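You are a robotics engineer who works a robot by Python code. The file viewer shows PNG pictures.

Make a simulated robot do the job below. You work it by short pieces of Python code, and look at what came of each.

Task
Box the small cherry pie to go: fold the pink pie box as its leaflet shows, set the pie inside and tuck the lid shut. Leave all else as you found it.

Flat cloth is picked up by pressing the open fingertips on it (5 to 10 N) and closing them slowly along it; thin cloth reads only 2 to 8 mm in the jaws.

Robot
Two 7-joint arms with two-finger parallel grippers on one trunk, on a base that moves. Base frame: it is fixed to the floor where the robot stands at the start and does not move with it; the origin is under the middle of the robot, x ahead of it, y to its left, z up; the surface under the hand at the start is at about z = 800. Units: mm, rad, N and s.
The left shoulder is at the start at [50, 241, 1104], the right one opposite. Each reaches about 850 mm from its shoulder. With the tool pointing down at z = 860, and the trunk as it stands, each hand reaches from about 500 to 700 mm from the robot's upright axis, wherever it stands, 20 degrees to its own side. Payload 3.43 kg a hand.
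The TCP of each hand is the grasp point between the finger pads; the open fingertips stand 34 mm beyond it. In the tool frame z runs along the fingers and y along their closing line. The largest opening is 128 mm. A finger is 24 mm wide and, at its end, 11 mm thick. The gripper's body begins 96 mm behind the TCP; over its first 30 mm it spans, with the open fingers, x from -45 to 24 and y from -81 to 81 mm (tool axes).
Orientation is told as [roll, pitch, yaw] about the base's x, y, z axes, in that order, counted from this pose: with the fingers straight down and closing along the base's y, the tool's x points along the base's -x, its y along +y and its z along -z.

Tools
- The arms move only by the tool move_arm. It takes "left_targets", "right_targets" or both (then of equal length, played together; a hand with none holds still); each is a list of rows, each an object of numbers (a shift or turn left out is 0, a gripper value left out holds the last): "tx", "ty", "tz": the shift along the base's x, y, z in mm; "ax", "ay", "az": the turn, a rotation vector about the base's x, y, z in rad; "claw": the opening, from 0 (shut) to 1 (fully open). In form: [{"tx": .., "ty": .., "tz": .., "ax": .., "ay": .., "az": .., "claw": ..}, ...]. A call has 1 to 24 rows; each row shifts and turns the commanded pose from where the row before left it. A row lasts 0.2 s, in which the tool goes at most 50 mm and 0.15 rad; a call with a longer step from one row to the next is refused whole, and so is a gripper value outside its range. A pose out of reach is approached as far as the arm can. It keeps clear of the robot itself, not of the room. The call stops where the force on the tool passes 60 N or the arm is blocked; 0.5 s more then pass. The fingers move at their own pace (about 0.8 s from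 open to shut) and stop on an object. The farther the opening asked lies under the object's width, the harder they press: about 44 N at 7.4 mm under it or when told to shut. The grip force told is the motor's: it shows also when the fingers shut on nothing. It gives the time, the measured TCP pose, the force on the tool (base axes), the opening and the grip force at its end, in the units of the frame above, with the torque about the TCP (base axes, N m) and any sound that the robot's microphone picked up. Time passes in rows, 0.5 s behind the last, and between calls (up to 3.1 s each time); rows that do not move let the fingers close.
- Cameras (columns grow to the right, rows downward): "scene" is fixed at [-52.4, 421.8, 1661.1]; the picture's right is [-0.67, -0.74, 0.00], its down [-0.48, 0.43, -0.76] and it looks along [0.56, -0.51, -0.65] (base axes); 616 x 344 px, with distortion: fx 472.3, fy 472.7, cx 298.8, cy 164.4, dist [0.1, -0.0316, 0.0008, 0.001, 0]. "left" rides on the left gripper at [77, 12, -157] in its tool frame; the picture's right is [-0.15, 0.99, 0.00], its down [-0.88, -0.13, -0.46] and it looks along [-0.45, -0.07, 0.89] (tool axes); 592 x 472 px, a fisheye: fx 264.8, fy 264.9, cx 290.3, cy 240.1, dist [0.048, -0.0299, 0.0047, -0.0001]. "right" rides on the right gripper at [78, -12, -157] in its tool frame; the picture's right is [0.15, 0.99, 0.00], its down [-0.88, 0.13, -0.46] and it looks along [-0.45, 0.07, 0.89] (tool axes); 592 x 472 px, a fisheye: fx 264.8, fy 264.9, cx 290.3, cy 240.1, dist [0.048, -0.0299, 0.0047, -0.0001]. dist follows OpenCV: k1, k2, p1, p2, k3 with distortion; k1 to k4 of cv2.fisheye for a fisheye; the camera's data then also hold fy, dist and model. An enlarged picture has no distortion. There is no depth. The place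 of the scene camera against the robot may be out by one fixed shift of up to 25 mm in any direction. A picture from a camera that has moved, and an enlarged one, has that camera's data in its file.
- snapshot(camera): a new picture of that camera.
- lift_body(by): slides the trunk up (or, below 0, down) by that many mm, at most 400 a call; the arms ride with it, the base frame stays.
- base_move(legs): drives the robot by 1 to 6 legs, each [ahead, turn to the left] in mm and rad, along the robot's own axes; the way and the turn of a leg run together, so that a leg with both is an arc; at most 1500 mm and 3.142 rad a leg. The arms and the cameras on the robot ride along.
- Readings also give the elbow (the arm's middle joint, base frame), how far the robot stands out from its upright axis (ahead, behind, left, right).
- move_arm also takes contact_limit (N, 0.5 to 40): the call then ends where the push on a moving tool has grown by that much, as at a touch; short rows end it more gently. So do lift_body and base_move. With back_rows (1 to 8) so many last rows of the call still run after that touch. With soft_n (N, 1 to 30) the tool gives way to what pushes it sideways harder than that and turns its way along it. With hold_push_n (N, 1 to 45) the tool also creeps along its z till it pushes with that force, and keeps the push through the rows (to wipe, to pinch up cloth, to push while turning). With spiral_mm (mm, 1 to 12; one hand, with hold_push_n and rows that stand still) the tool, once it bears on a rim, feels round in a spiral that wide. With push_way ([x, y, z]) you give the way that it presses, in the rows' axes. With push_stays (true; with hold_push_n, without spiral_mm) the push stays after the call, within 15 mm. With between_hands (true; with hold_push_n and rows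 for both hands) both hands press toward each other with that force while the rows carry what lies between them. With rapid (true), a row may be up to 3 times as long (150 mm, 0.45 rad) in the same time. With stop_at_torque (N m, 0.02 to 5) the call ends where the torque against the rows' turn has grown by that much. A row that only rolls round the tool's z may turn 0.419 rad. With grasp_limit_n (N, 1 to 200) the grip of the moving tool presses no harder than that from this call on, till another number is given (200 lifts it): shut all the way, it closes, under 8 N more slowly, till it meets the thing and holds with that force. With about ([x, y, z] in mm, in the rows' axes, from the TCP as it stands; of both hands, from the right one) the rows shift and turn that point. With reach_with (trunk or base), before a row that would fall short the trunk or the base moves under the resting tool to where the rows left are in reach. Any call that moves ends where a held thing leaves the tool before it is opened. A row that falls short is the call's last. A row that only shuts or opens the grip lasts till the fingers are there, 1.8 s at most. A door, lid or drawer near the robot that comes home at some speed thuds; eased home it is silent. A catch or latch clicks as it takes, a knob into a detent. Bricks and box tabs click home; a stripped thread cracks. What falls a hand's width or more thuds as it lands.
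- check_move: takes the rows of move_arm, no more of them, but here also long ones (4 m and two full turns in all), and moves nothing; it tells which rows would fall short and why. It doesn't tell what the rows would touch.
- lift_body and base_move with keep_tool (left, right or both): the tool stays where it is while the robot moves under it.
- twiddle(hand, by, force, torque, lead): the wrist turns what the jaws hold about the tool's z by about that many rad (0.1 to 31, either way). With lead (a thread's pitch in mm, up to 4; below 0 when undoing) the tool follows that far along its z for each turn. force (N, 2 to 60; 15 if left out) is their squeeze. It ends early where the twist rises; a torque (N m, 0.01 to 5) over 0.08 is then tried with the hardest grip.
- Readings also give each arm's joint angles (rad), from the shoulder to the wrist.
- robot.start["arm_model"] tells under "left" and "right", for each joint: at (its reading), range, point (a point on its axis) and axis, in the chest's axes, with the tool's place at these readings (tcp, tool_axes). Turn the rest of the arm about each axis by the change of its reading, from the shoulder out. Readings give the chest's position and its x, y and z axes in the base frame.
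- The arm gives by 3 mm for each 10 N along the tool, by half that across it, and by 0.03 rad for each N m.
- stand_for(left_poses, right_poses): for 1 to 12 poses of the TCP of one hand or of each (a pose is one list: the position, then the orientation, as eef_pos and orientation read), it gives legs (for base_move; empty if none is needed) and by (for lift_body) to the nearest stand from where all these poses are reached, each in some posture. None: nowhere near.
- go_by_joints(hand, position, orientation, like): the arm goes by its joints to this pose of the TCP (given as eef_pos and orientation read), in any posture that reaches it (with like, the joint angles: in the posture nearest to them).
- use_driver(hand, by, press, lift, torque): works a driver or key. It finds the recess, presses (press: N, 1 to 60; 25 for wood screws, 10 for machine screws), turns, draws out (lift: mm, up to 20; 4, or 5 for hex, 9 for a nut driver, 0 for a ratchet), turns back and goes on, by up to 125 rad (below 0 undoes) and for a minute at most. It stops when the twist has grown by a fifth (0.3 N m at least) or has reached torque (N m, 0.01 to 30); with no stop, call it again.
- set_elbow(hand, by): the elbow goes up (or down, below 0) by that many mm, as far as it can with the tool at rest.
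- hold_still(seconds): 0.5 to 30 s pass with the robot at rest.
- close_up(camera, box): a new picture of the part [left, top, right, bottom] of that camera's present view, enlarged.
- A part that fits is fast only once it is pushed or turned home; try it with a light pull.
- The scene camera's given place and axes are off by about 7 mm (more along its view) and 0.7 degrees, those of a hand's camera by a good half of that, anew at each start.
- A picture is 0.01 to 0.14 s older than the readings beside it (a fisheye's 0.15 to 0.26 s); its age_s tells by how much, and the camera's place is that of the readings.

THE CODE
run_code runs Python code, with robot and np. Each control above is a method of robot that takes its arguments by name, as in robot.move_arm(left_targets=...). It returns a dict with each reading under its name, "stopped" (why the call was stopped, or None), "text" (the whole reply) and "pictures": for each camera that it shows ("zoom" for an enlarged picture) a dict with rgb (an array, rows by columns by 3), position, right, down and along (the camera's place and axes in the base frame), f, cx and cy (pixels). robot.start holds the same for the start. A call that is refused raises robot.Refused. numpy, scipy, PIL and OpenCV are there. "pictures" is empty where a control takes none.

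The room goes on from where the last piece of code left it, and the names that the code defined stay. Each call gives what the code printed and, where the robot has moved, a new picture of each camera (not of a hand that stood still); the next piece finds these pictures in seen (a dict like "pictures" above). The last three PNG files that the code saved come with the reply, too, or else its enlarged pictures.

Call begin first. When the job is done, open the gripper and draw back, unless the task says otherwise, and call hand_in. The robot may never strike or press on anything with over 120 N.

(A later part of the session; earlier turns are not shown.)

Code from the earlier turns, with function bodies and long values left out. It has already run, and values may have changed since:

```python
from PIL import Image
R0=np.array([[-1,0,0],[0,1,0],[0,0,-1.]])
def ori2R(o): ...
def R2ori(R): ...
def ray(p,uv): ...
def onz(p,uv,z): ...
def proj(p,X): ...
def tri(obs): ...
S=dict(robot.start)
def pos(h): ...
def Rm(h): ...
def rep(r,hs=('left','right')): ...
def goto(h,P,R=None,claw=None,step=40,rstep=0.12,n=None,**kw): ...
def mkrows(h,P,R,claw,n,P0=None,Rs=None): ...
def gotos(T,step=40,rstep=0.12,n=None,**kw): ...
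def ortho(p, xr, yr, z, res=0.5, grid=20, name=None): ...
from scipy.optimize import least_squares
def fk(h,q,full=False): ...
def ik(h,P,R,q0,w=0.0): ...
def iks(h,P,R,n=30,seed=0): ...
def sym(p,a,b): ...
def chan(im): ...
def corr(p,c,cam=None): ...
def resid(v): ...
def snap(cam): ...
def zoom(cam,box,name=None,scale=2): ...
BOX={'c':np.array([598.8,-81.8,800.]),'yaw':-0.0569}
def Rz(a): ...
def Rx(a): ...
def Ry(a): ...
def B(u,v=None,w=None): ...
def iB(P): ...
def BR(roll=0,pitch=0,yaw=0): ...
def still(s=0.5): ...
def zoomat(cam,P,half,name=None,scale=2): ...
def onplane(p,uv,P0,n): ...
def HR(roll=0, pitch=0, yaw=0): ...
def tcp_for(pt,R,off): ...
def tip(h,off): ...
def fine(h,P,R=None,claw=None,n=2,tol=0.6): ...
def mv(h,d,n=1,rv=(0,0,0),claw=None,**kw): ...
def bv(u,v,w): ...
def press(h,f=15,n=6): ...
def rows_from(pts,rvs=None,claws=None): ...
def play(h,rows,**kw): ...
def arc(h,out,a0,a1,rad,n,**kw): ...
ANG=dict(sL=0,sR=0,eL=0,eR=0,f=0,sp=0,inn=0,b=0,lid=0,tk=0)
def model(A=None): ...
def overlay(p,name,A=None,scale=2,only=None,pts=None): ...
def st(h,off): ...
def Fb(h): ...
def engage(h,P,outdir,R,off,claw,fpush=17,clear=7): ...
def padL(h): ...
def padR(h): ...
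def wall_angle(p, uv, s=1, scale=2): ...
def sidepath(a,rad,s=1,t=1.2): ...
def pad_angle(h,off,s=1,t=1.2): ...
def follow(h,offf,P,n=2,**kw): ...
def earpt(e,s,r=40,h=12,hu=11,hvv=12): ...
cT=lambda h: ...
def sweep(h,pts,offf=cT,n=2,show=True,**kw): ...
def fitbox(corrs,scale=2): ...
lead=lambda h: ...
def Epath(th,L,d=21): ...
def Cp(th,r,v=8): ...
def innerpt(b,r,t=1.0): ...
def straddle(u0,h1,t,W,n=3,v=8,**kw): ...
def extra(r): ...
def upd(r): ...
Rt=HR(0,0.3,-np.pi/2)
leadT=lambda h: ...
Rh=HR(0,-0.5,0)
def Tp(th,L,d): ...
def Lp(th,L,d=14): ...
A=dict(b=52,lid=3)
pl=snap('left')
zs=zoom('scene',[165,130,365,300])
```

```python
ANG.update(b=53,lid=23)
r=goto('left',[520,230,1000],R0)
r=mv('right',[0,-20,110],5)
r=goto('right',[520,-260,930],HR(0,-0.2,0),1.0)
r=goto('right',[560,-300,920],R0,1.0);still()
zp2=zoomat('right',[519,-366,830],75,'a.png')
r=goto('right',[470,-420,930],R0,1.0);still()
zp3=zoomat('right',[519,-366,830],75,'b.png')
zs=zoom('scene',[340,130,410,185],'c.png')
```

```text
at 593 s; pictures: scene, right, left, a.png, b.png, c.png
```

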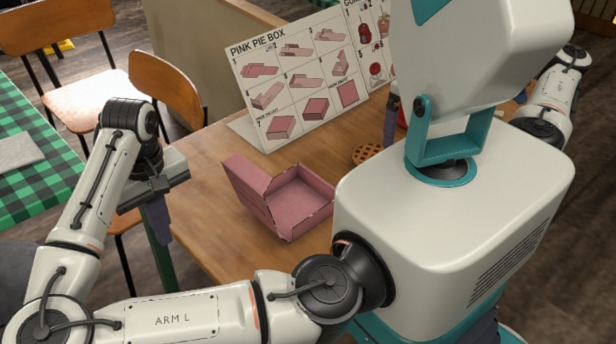

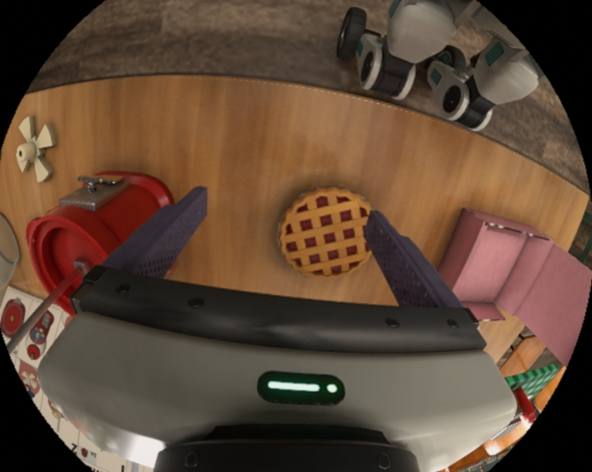

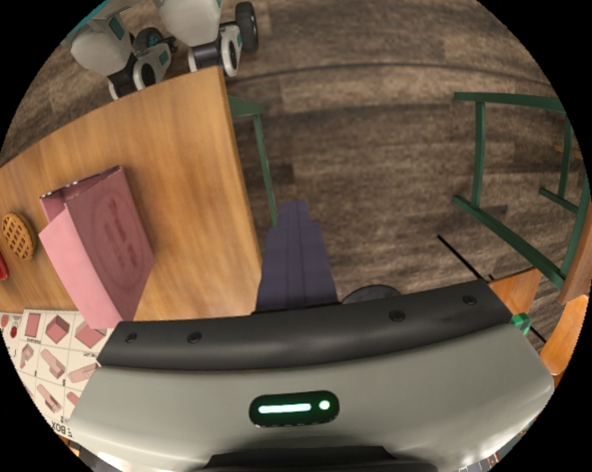

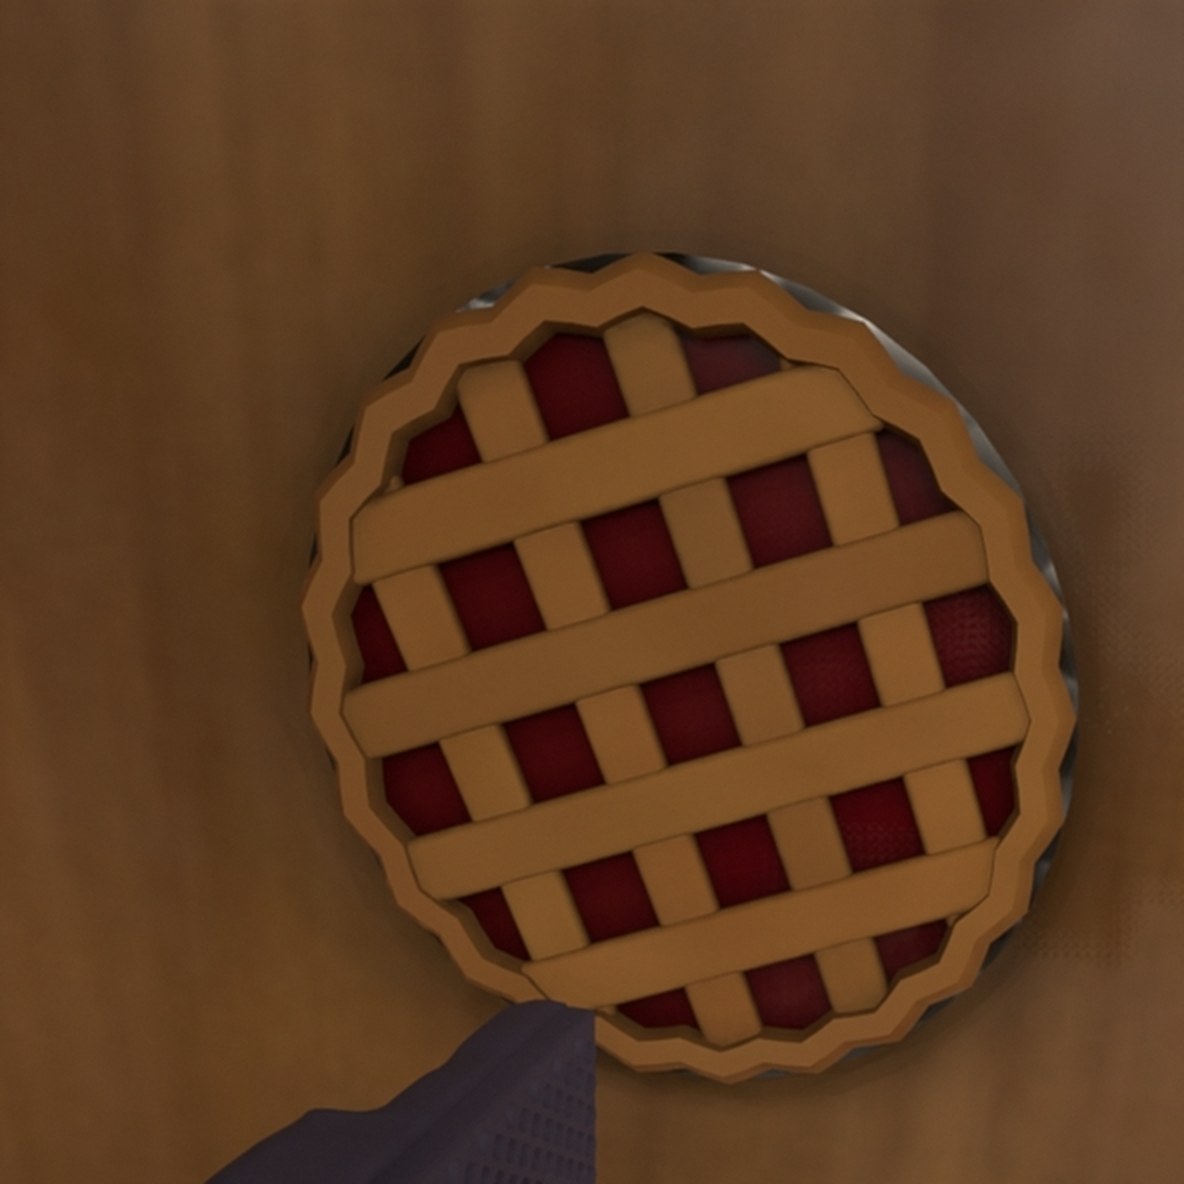

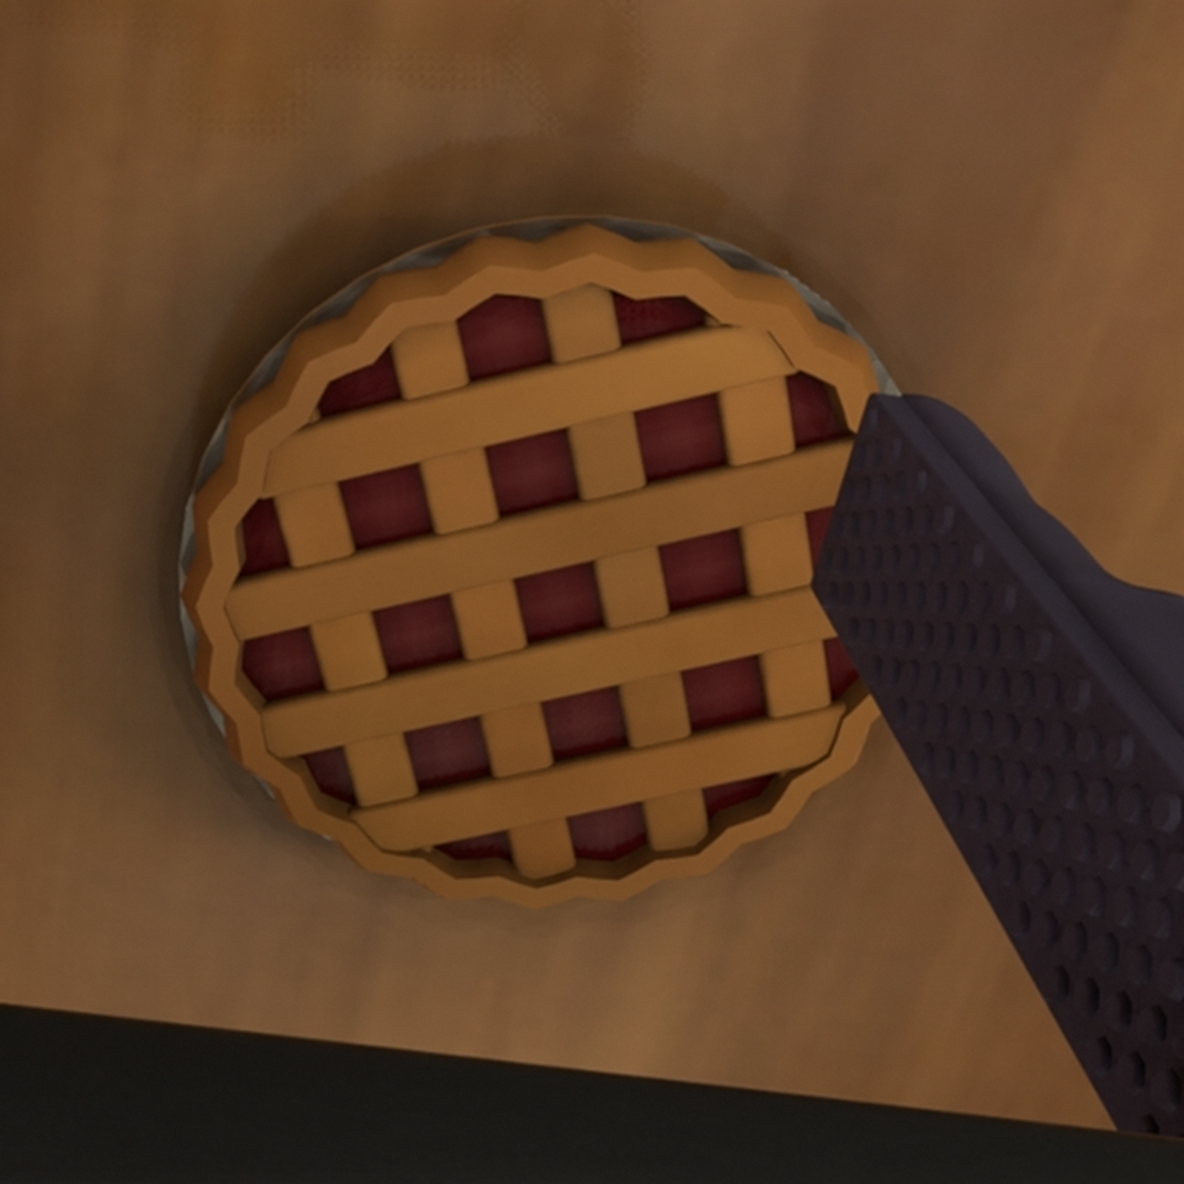

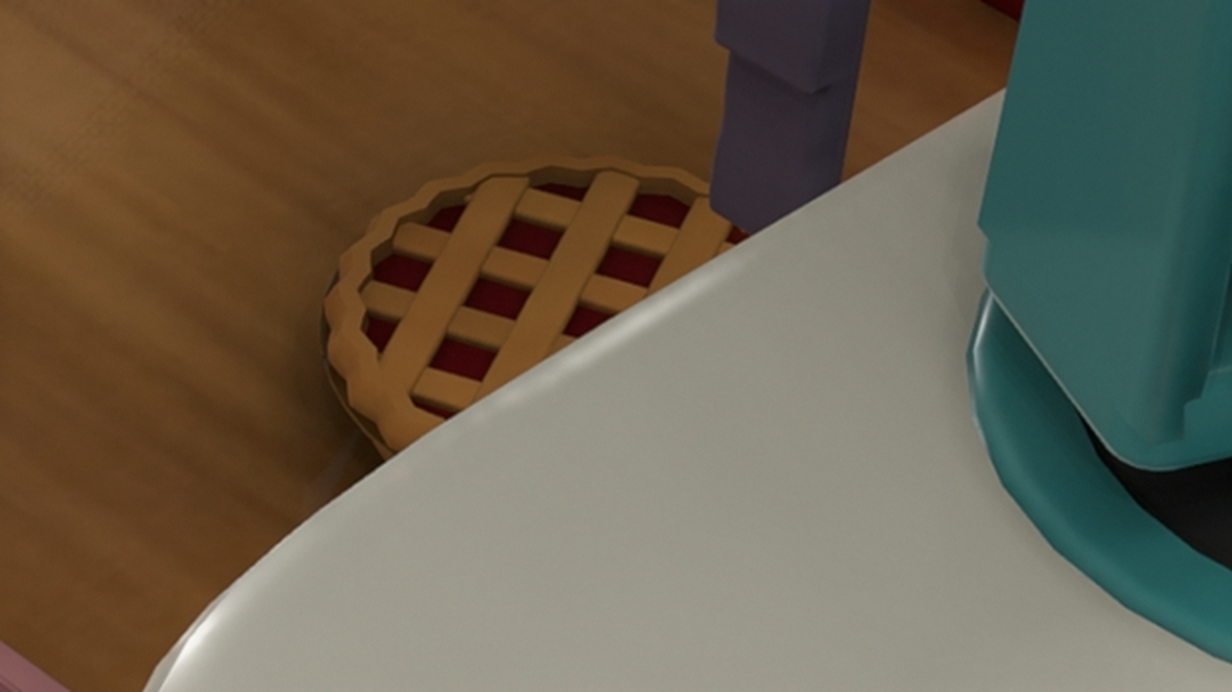

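```python
X,e=tri([(zp2,np.array([690,715])/2),(zp3,np.array([561,601])/2)]);print(X,e)
print(tri([(zp2,np.array([643,307])/2),(zp3,np.array([592,283])/2)]))
def circ(P):
    s=least_squares(lambda v:np.hypot(P[:,0]-v[0],P[:,1]-v[1])-v[2],[520,-366,55]);return s.x.round(1),np.abs(s.fun).max().round(2)
for zz in (822,826,830):
    print(zz,circ(onz(zp2,np.array([(600,254),(700,257),(810,288),(905,350),(985,445),(1045,550),(1077,680),(1072,790),(1040,890),(410,352),(345,440),(310,550)])/2,zz)),circ(onz(zp3,np.array([(182,560),(200,465),(262,362),(350,287),(460,232),(570,216),(700,233),(800,280),(890,378),(190,660),(225,742)])/2,zz)))
```

```text
[ 519.847 -365.773  828.485] [0.1, 0.1]
(array([ 469.218, -372.974,  831.309]), [0.3, 0.3])
822 (array([ 520.2, -366.2,   58.8]), np.float64(0.63)) (array([ 520.7, -365.8,   58.5]), np.float64(0.44))
826 (array([ 519.7, -365.3,   57.9]), np.float64(0.62)) (array([ 518.8, -366.7,   57.7]), np.float64(0.43))
830 (array([ 519.1, -364.4,   56.9]), np.float64(0.61)) (array([ 516.9, -367.7,   56.8]), np.float64(0.42))
at 593 s; pictures: none, as the robot has not moved
```

```python
Rp=ori2R([0,0,np.pi/4]);PC=np.array([520,-366.])
r=goto('right',[*PC,920],Rp,1.0);r=fine('right',np.r_[PC,880],Rp);rep(r,['right'])
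z=zoom('right',[170,110,420,330]);
ang=np.linspace(0,2*np.pi,40);ring=np.c_[PC[0]+58.3*np.cos(ang),PC[1]+58.3*np.sin(ang),np.full(40,824)]
overlay(z,'a.png',only=['none'],pts=ring)
r=goto('right',[*PC,841],Rp,step=4,contact_limit=3);still();rep(r,['right'])
z=zoom('right',[170,110,420,330],'b.png')
```

```text
t 596.4 stopped: None
  right [ 519.3 -367.3  881.3] [-0.003 -0.005  0.785] F [0.6, -0.3, -0.2] T [0.01, -0.01, 0.01] w 127.9 g 0.0
   > right joints allow a turn about the tool's z of: [2.793, -2.967]
t 599.5 stopped: None
  right [ 520.  -364.5  839. ] [-0.003  0.003  0.786] F [0.0, -0.7, -0.1] T [-0.02, -0.02, 0.0] w 127.9 g 0.0
   > right joints allow a turn about the tool's z of: [2.793, -2.967]
at 600 s; pictures: scene, right, a.png, b.png
```

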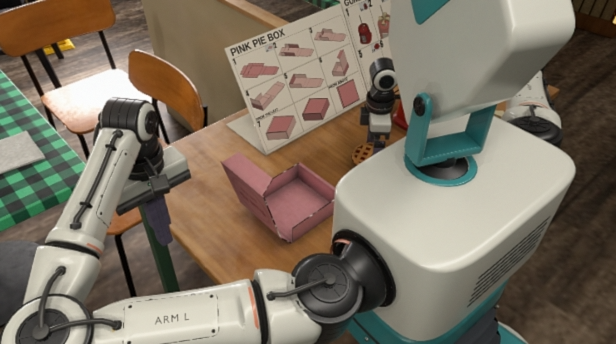

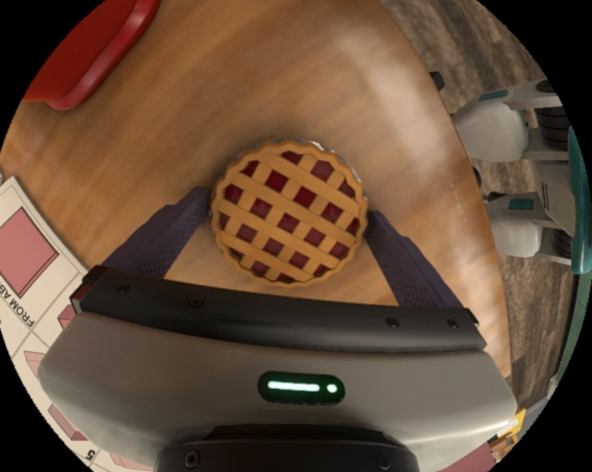

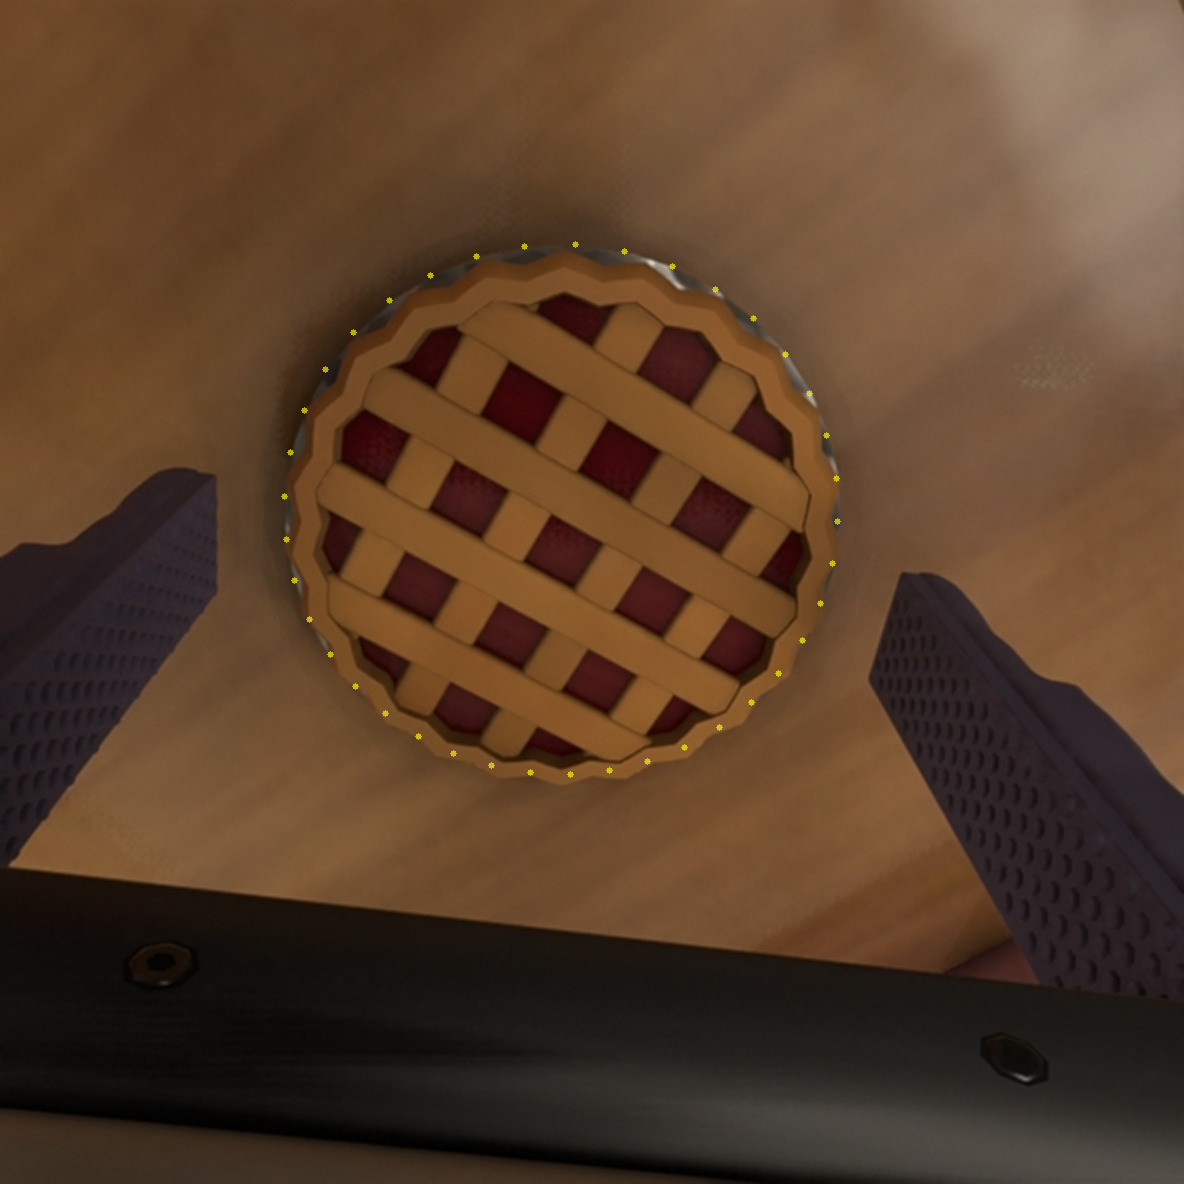

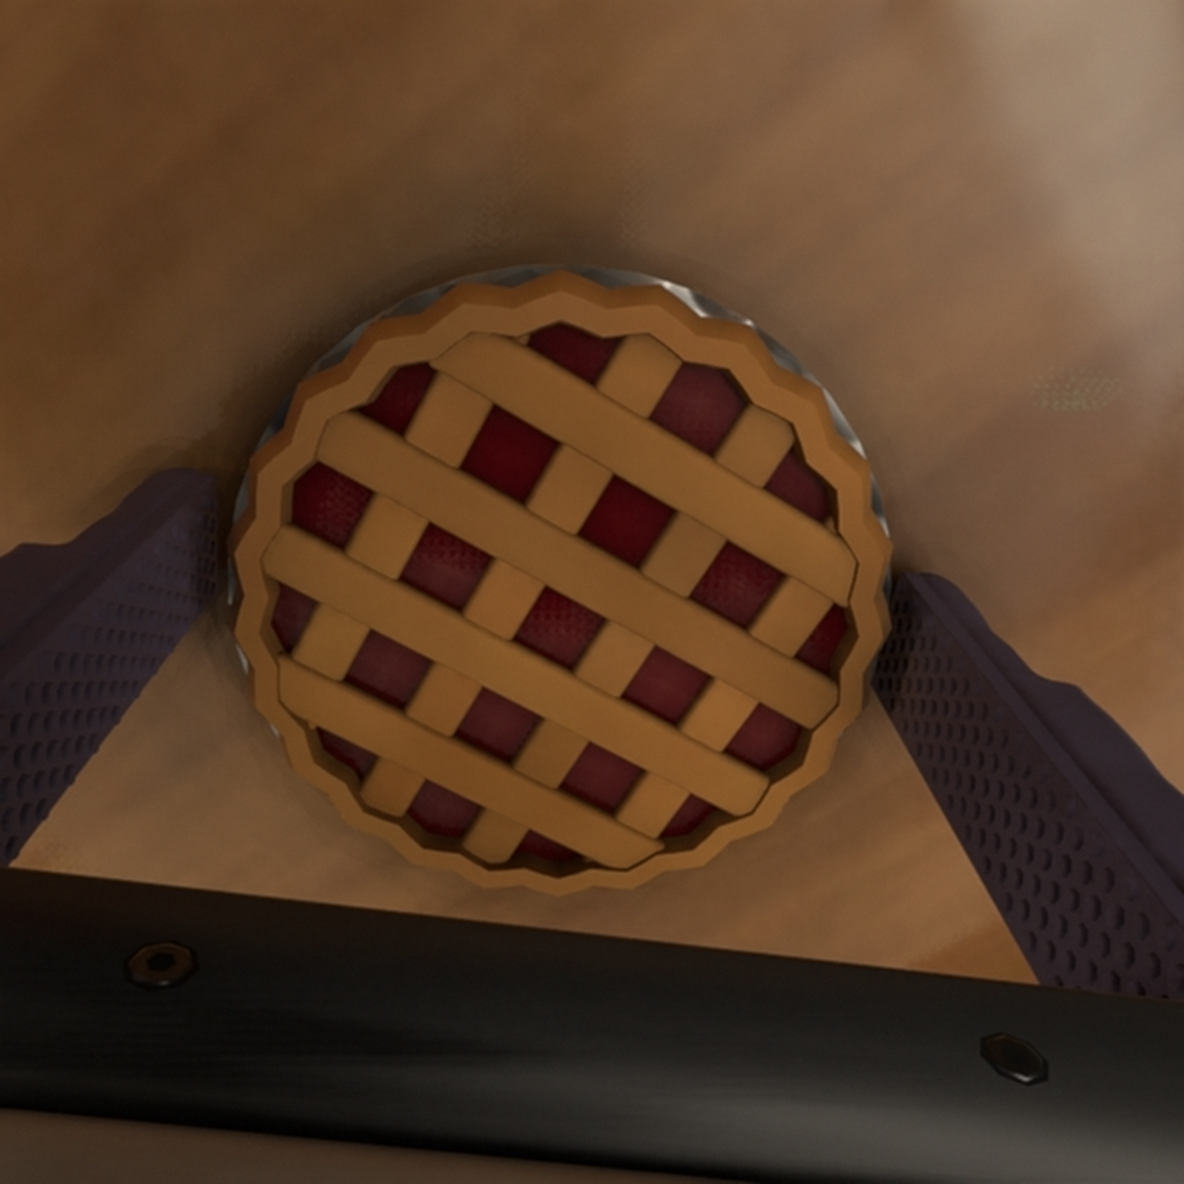

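```python
r=mv('right',[0,-1,1],2)
r=still(2);F0=np.array(S['right_ft_force'])
r=mv('right',[0,0,0],8,claw=0,grasp_limit_n=7);still(1);rep(S|{'stopped':None},['right'])
zg=pos('right')[2]
r=mv('right',[0,0,12],6);r=still(2);rep(r,['right']);print(np.array(S['right_ft_force'])-F0)
z=zoom('right',[170,110,420,330],'a.png');zoom('left',[0,190,70,280],'b.png')
```

```text
t 606.3 stopped: None
  right [ 520.  -367.2  841.7] [0.004 0.005 0.784] F [-0.4, 0.0, -0.7] T [0.02, 0.01, 0.01] w 97.5 g 8.3
t 609.9 stopped: None
  right [ 520.7 -367.6  852.7] [0.004 0.006 0.784] F [-0.8, 0.5, -2.9] T [0.04, -0.01, -0.02] w 96.6 g 5.1
[-0.6  0.6 -3.6]
at 610 s; pictures: scene, right, a.png, b.png
```

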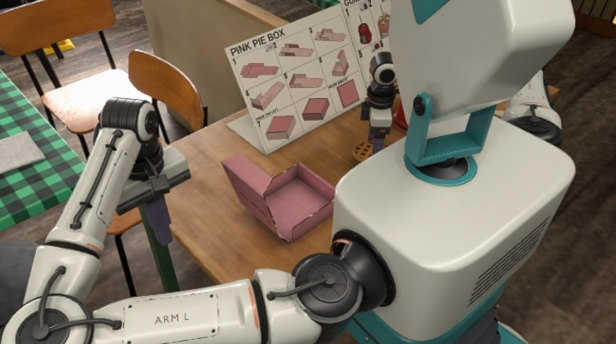

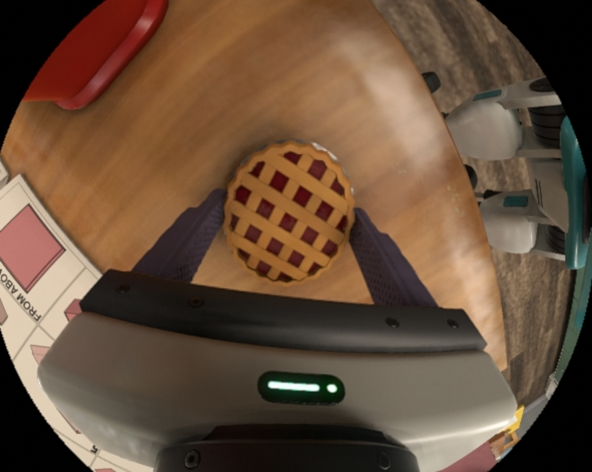

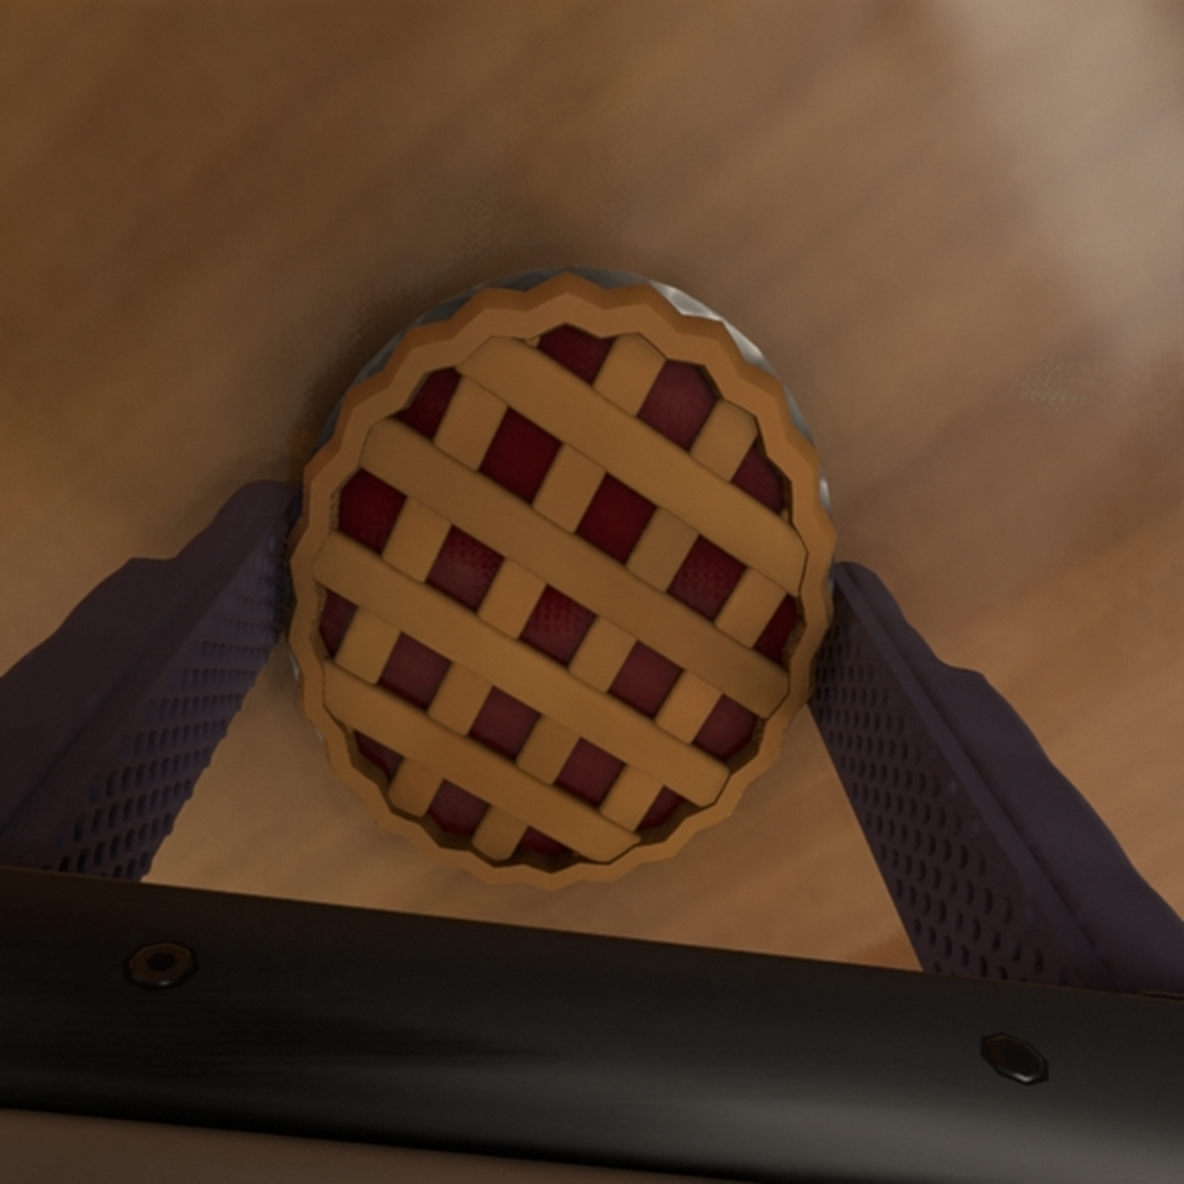

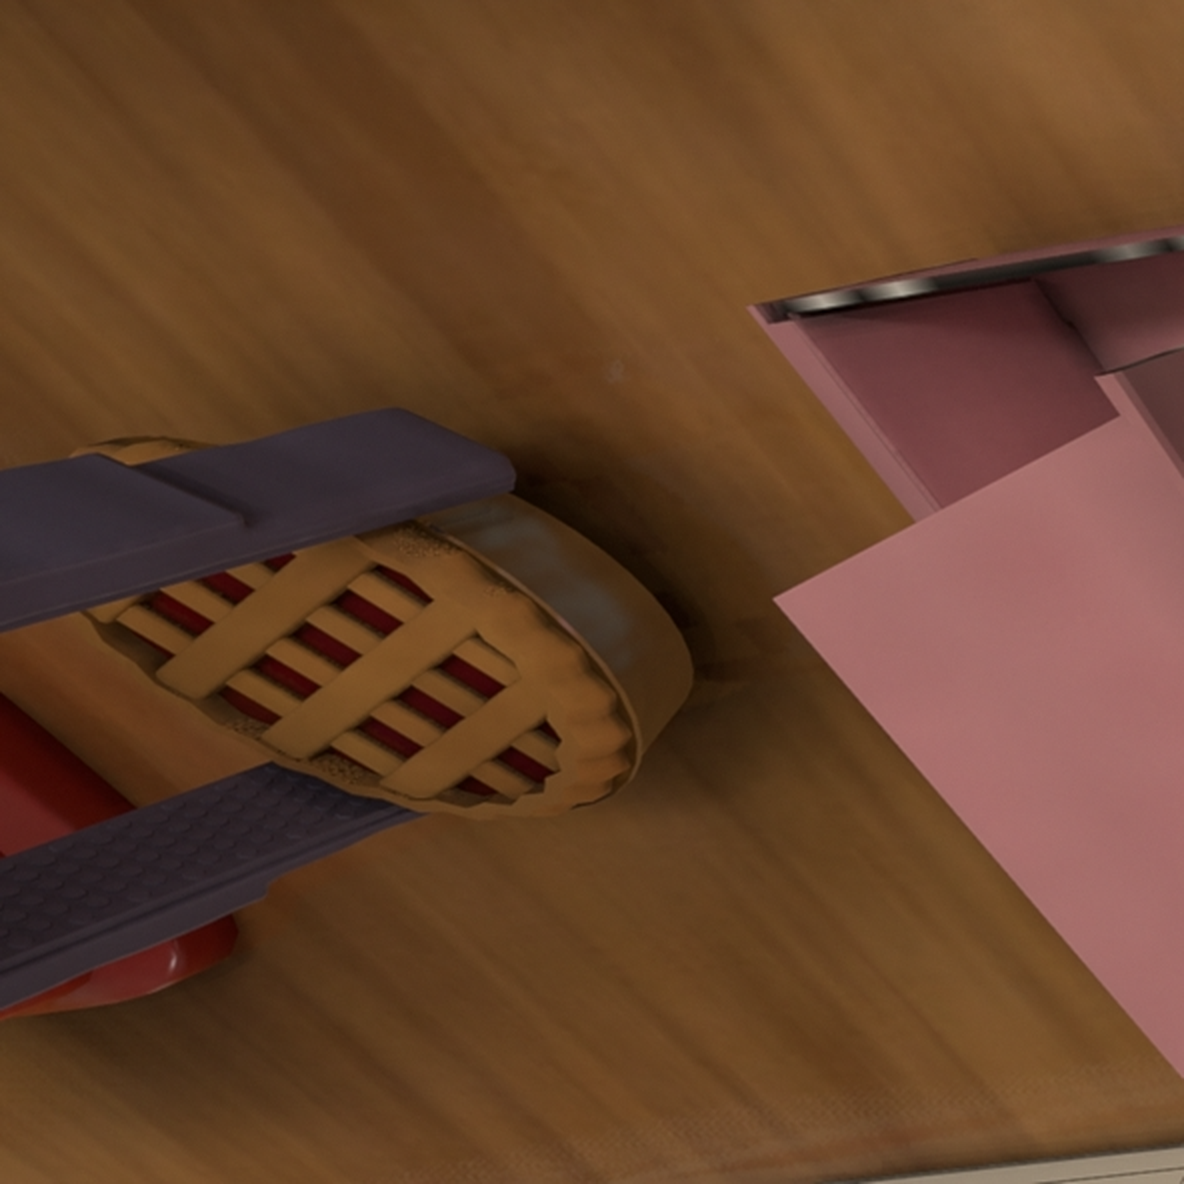

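```python
r=play('right',[{'tz':-6.0},{'tz':-5.0},{'claw':1.0},{'tz':0.0},{'tz':0.0}]);rep(r,['right'])
z=zoom('right',[170,110,420,330],'a.png')
still(5)
z=zoom('right',[170,110,420,330],'b.png');zoom('left',[0,190,70,280],'c.png')
```

```text
t 611.4 stopped: None
  right [ 521.1 -366.2  842.8] [0.004 0.006 0.784] F [0.7, 0.7, -0.3] T [0.0, 0.02, 0.02] w 127.9 g 0.1
   > right joints allow a turn about the tool's z of: [2.793, -2.967]
at 616 s; pictures: scene, right, a.png, b.png, c.png
```

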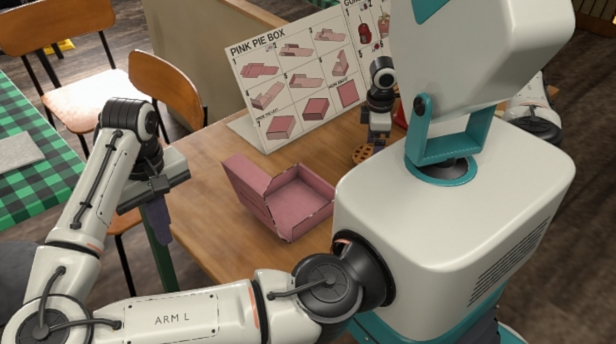

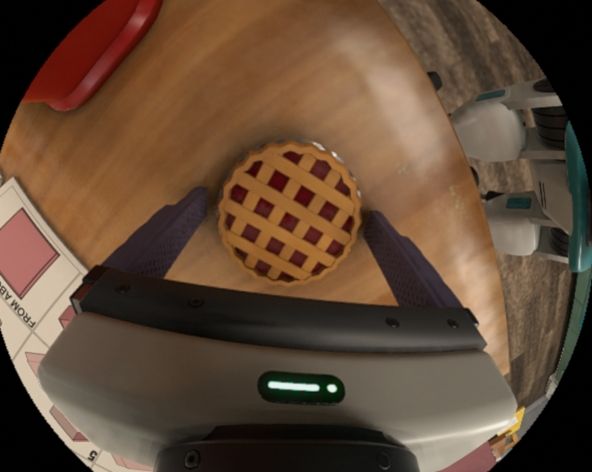

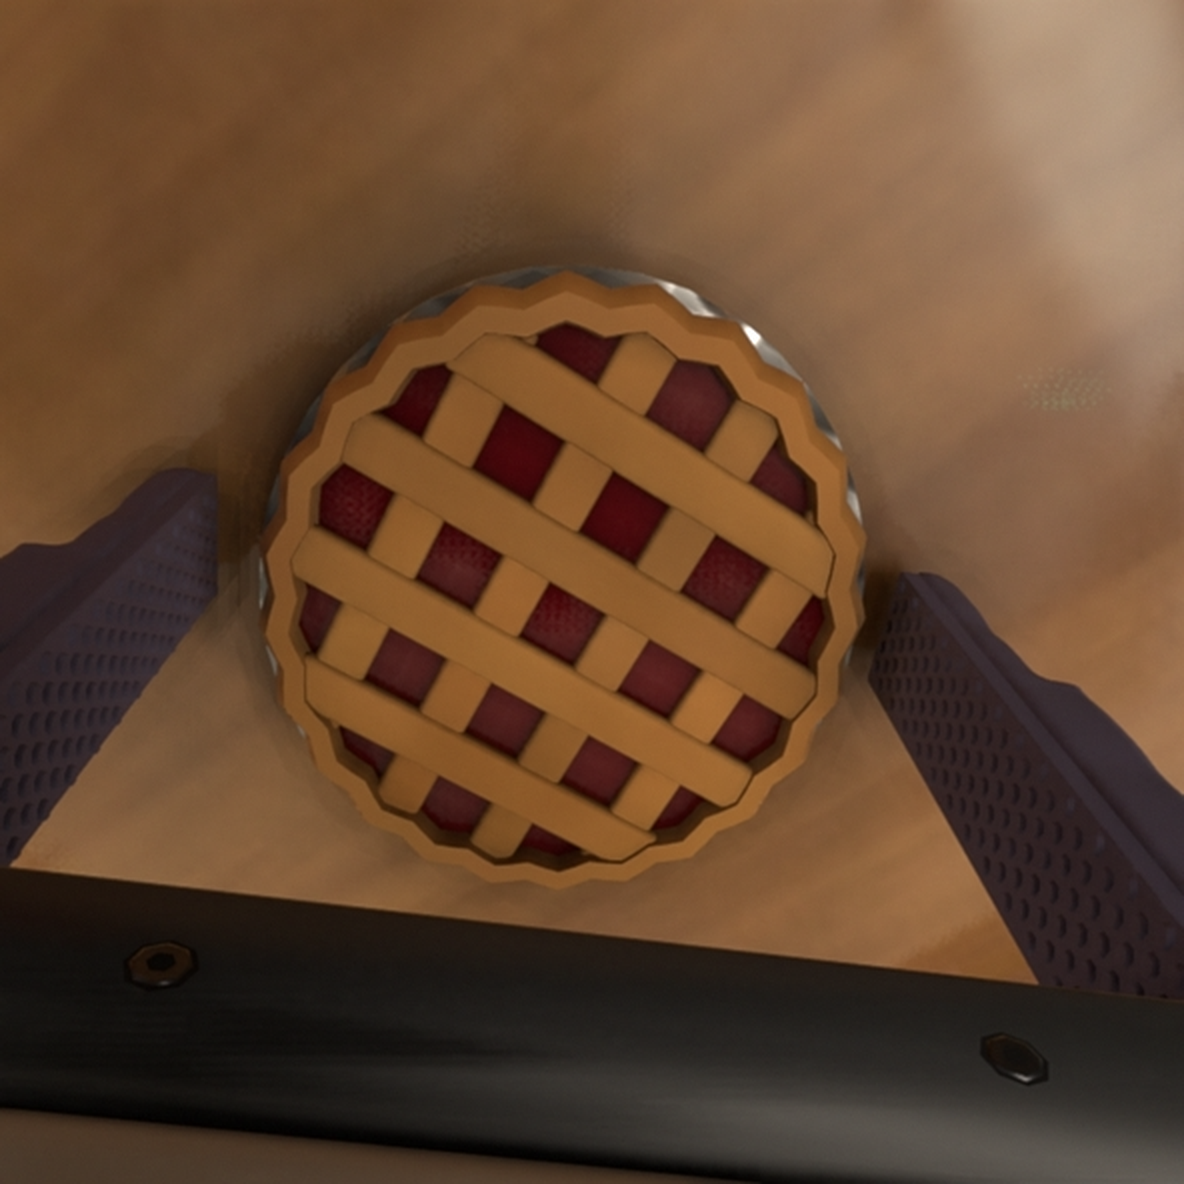

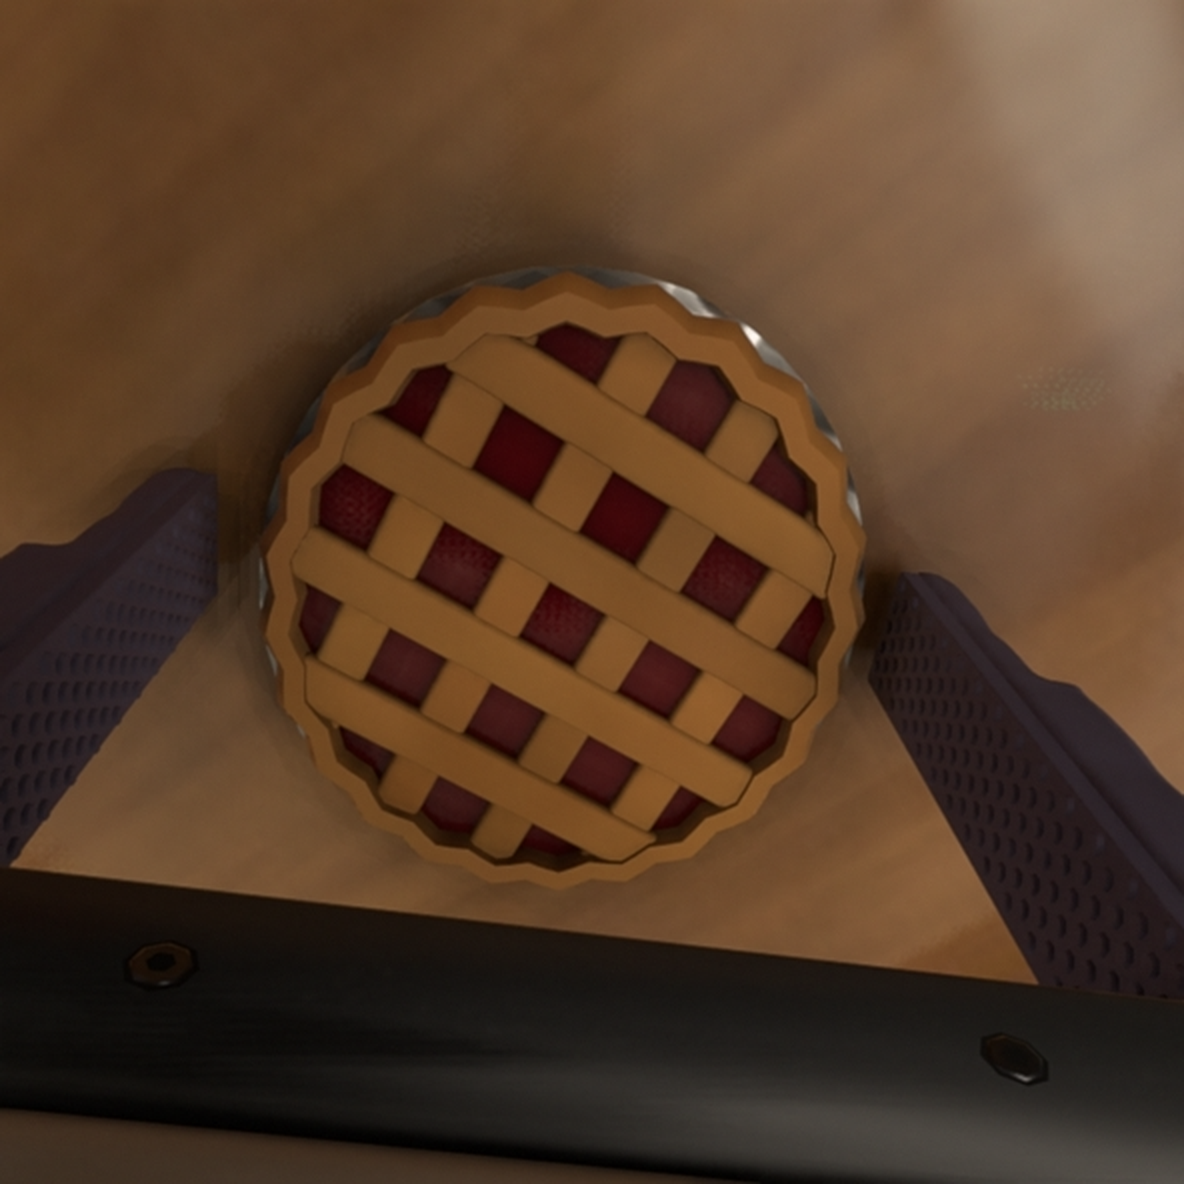

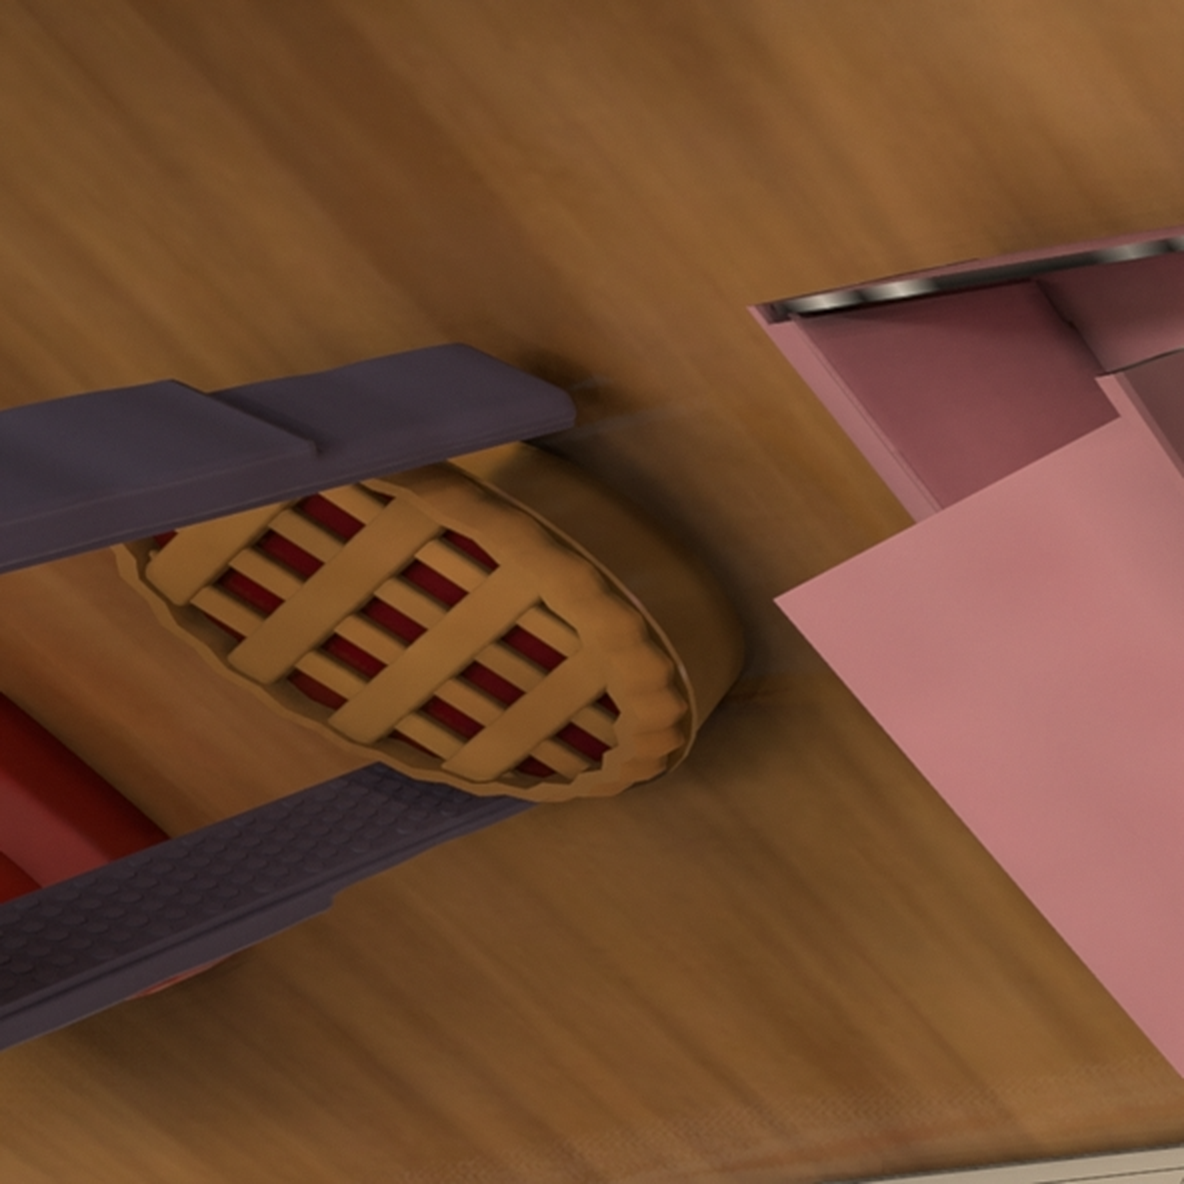

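```python
print(BOX)
print(pos('right'),pos('left'))
print(S.keys())
```

```text
{'c': array([ 538.142, -106.518,  800.   ]), 'yaw': np.float64(1.5780689106601142)}
[ 521.  -366.3  842.8] [520.9 229.2 998.6]
dict_keys(['stopped', 'text', 't', 'left_eef_pos', 'left_orientation', 'left_ft_force', 'left_ft_torque', 'left_gripper_width', 'left_grasp_force', 'left_joint angles', 'left_elbow', 'right_eef_pos', 'right_orientation', 'right_ft_force', 'right_ft_torque', 'right_gripper_width', 'right_grasp_force', 'right_joint angles', 'right_elbow', 'trunk travel left (down, up)', 'robot x, y, heading', 'stands out', 'chest position', 'chest axes', 'pictures', 'arm_model', "left joints allow a turn about the tool's z of", "right joints allow a turn about the tool's z of", 'stopped in row 18 (left hand)', 'left_mean force', 'right_mean force', 'stopped in row 18 (right hand)', 'left hand out of reach, approached as far as the arm can', 'right hand out of reach, approached as far as the arm can', 'stopped in row 11 (right hand)', 'right_still pressing with', 'stopped in row 19 (left hand)', 'stopped in row 21 (left hand)', 'stopped in row 11 (left hand)', 'stopped in row 13 (left hand)', 'stopped in row 9 (left hand)', 'stopped in row 10 (left hand)', 'left_still pressing with', 'stopped in row 12 (right hand)', 'stopped in row 10 (right hand)', 'stopped in row 3 (left hand)', 'heard', 'stopped in row 7 (left hand)', 'stopped in row 9 (right hand)'])
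at 616 s; pictures: none, as the robot has not moved
```

```python
r=still(0.5);rep(r)
p=snap('right');Image.fromarray(p['rgb']).resize((1184,944),Image.LANCZOS).save('a.png')
p=snap('scene');Image.fromarray(p['rgb']).resize((1232,688),Image.LANCZOS).save('b.png')
z=zoomat('scene',np.array([525,-230,850]),110,'c.png')
```

```text
t 616.9 stopped: None
  left [520.9 229.2 998.6] [-0.007  0.     0.   ] F [0.5, 0.1, 0.8] T [-0.01, 0.01, -0.03] w 0.3 g 33.9
  right [ 521.  -366.3  842.8] [0.004 0.006 0.784] F [0.4, -0.5, 0.2] T [0.02, 0.0, -0.03] w 127.9 g 0.1
at 617 s; pictures: scene, a.png, b.png, c.png
```

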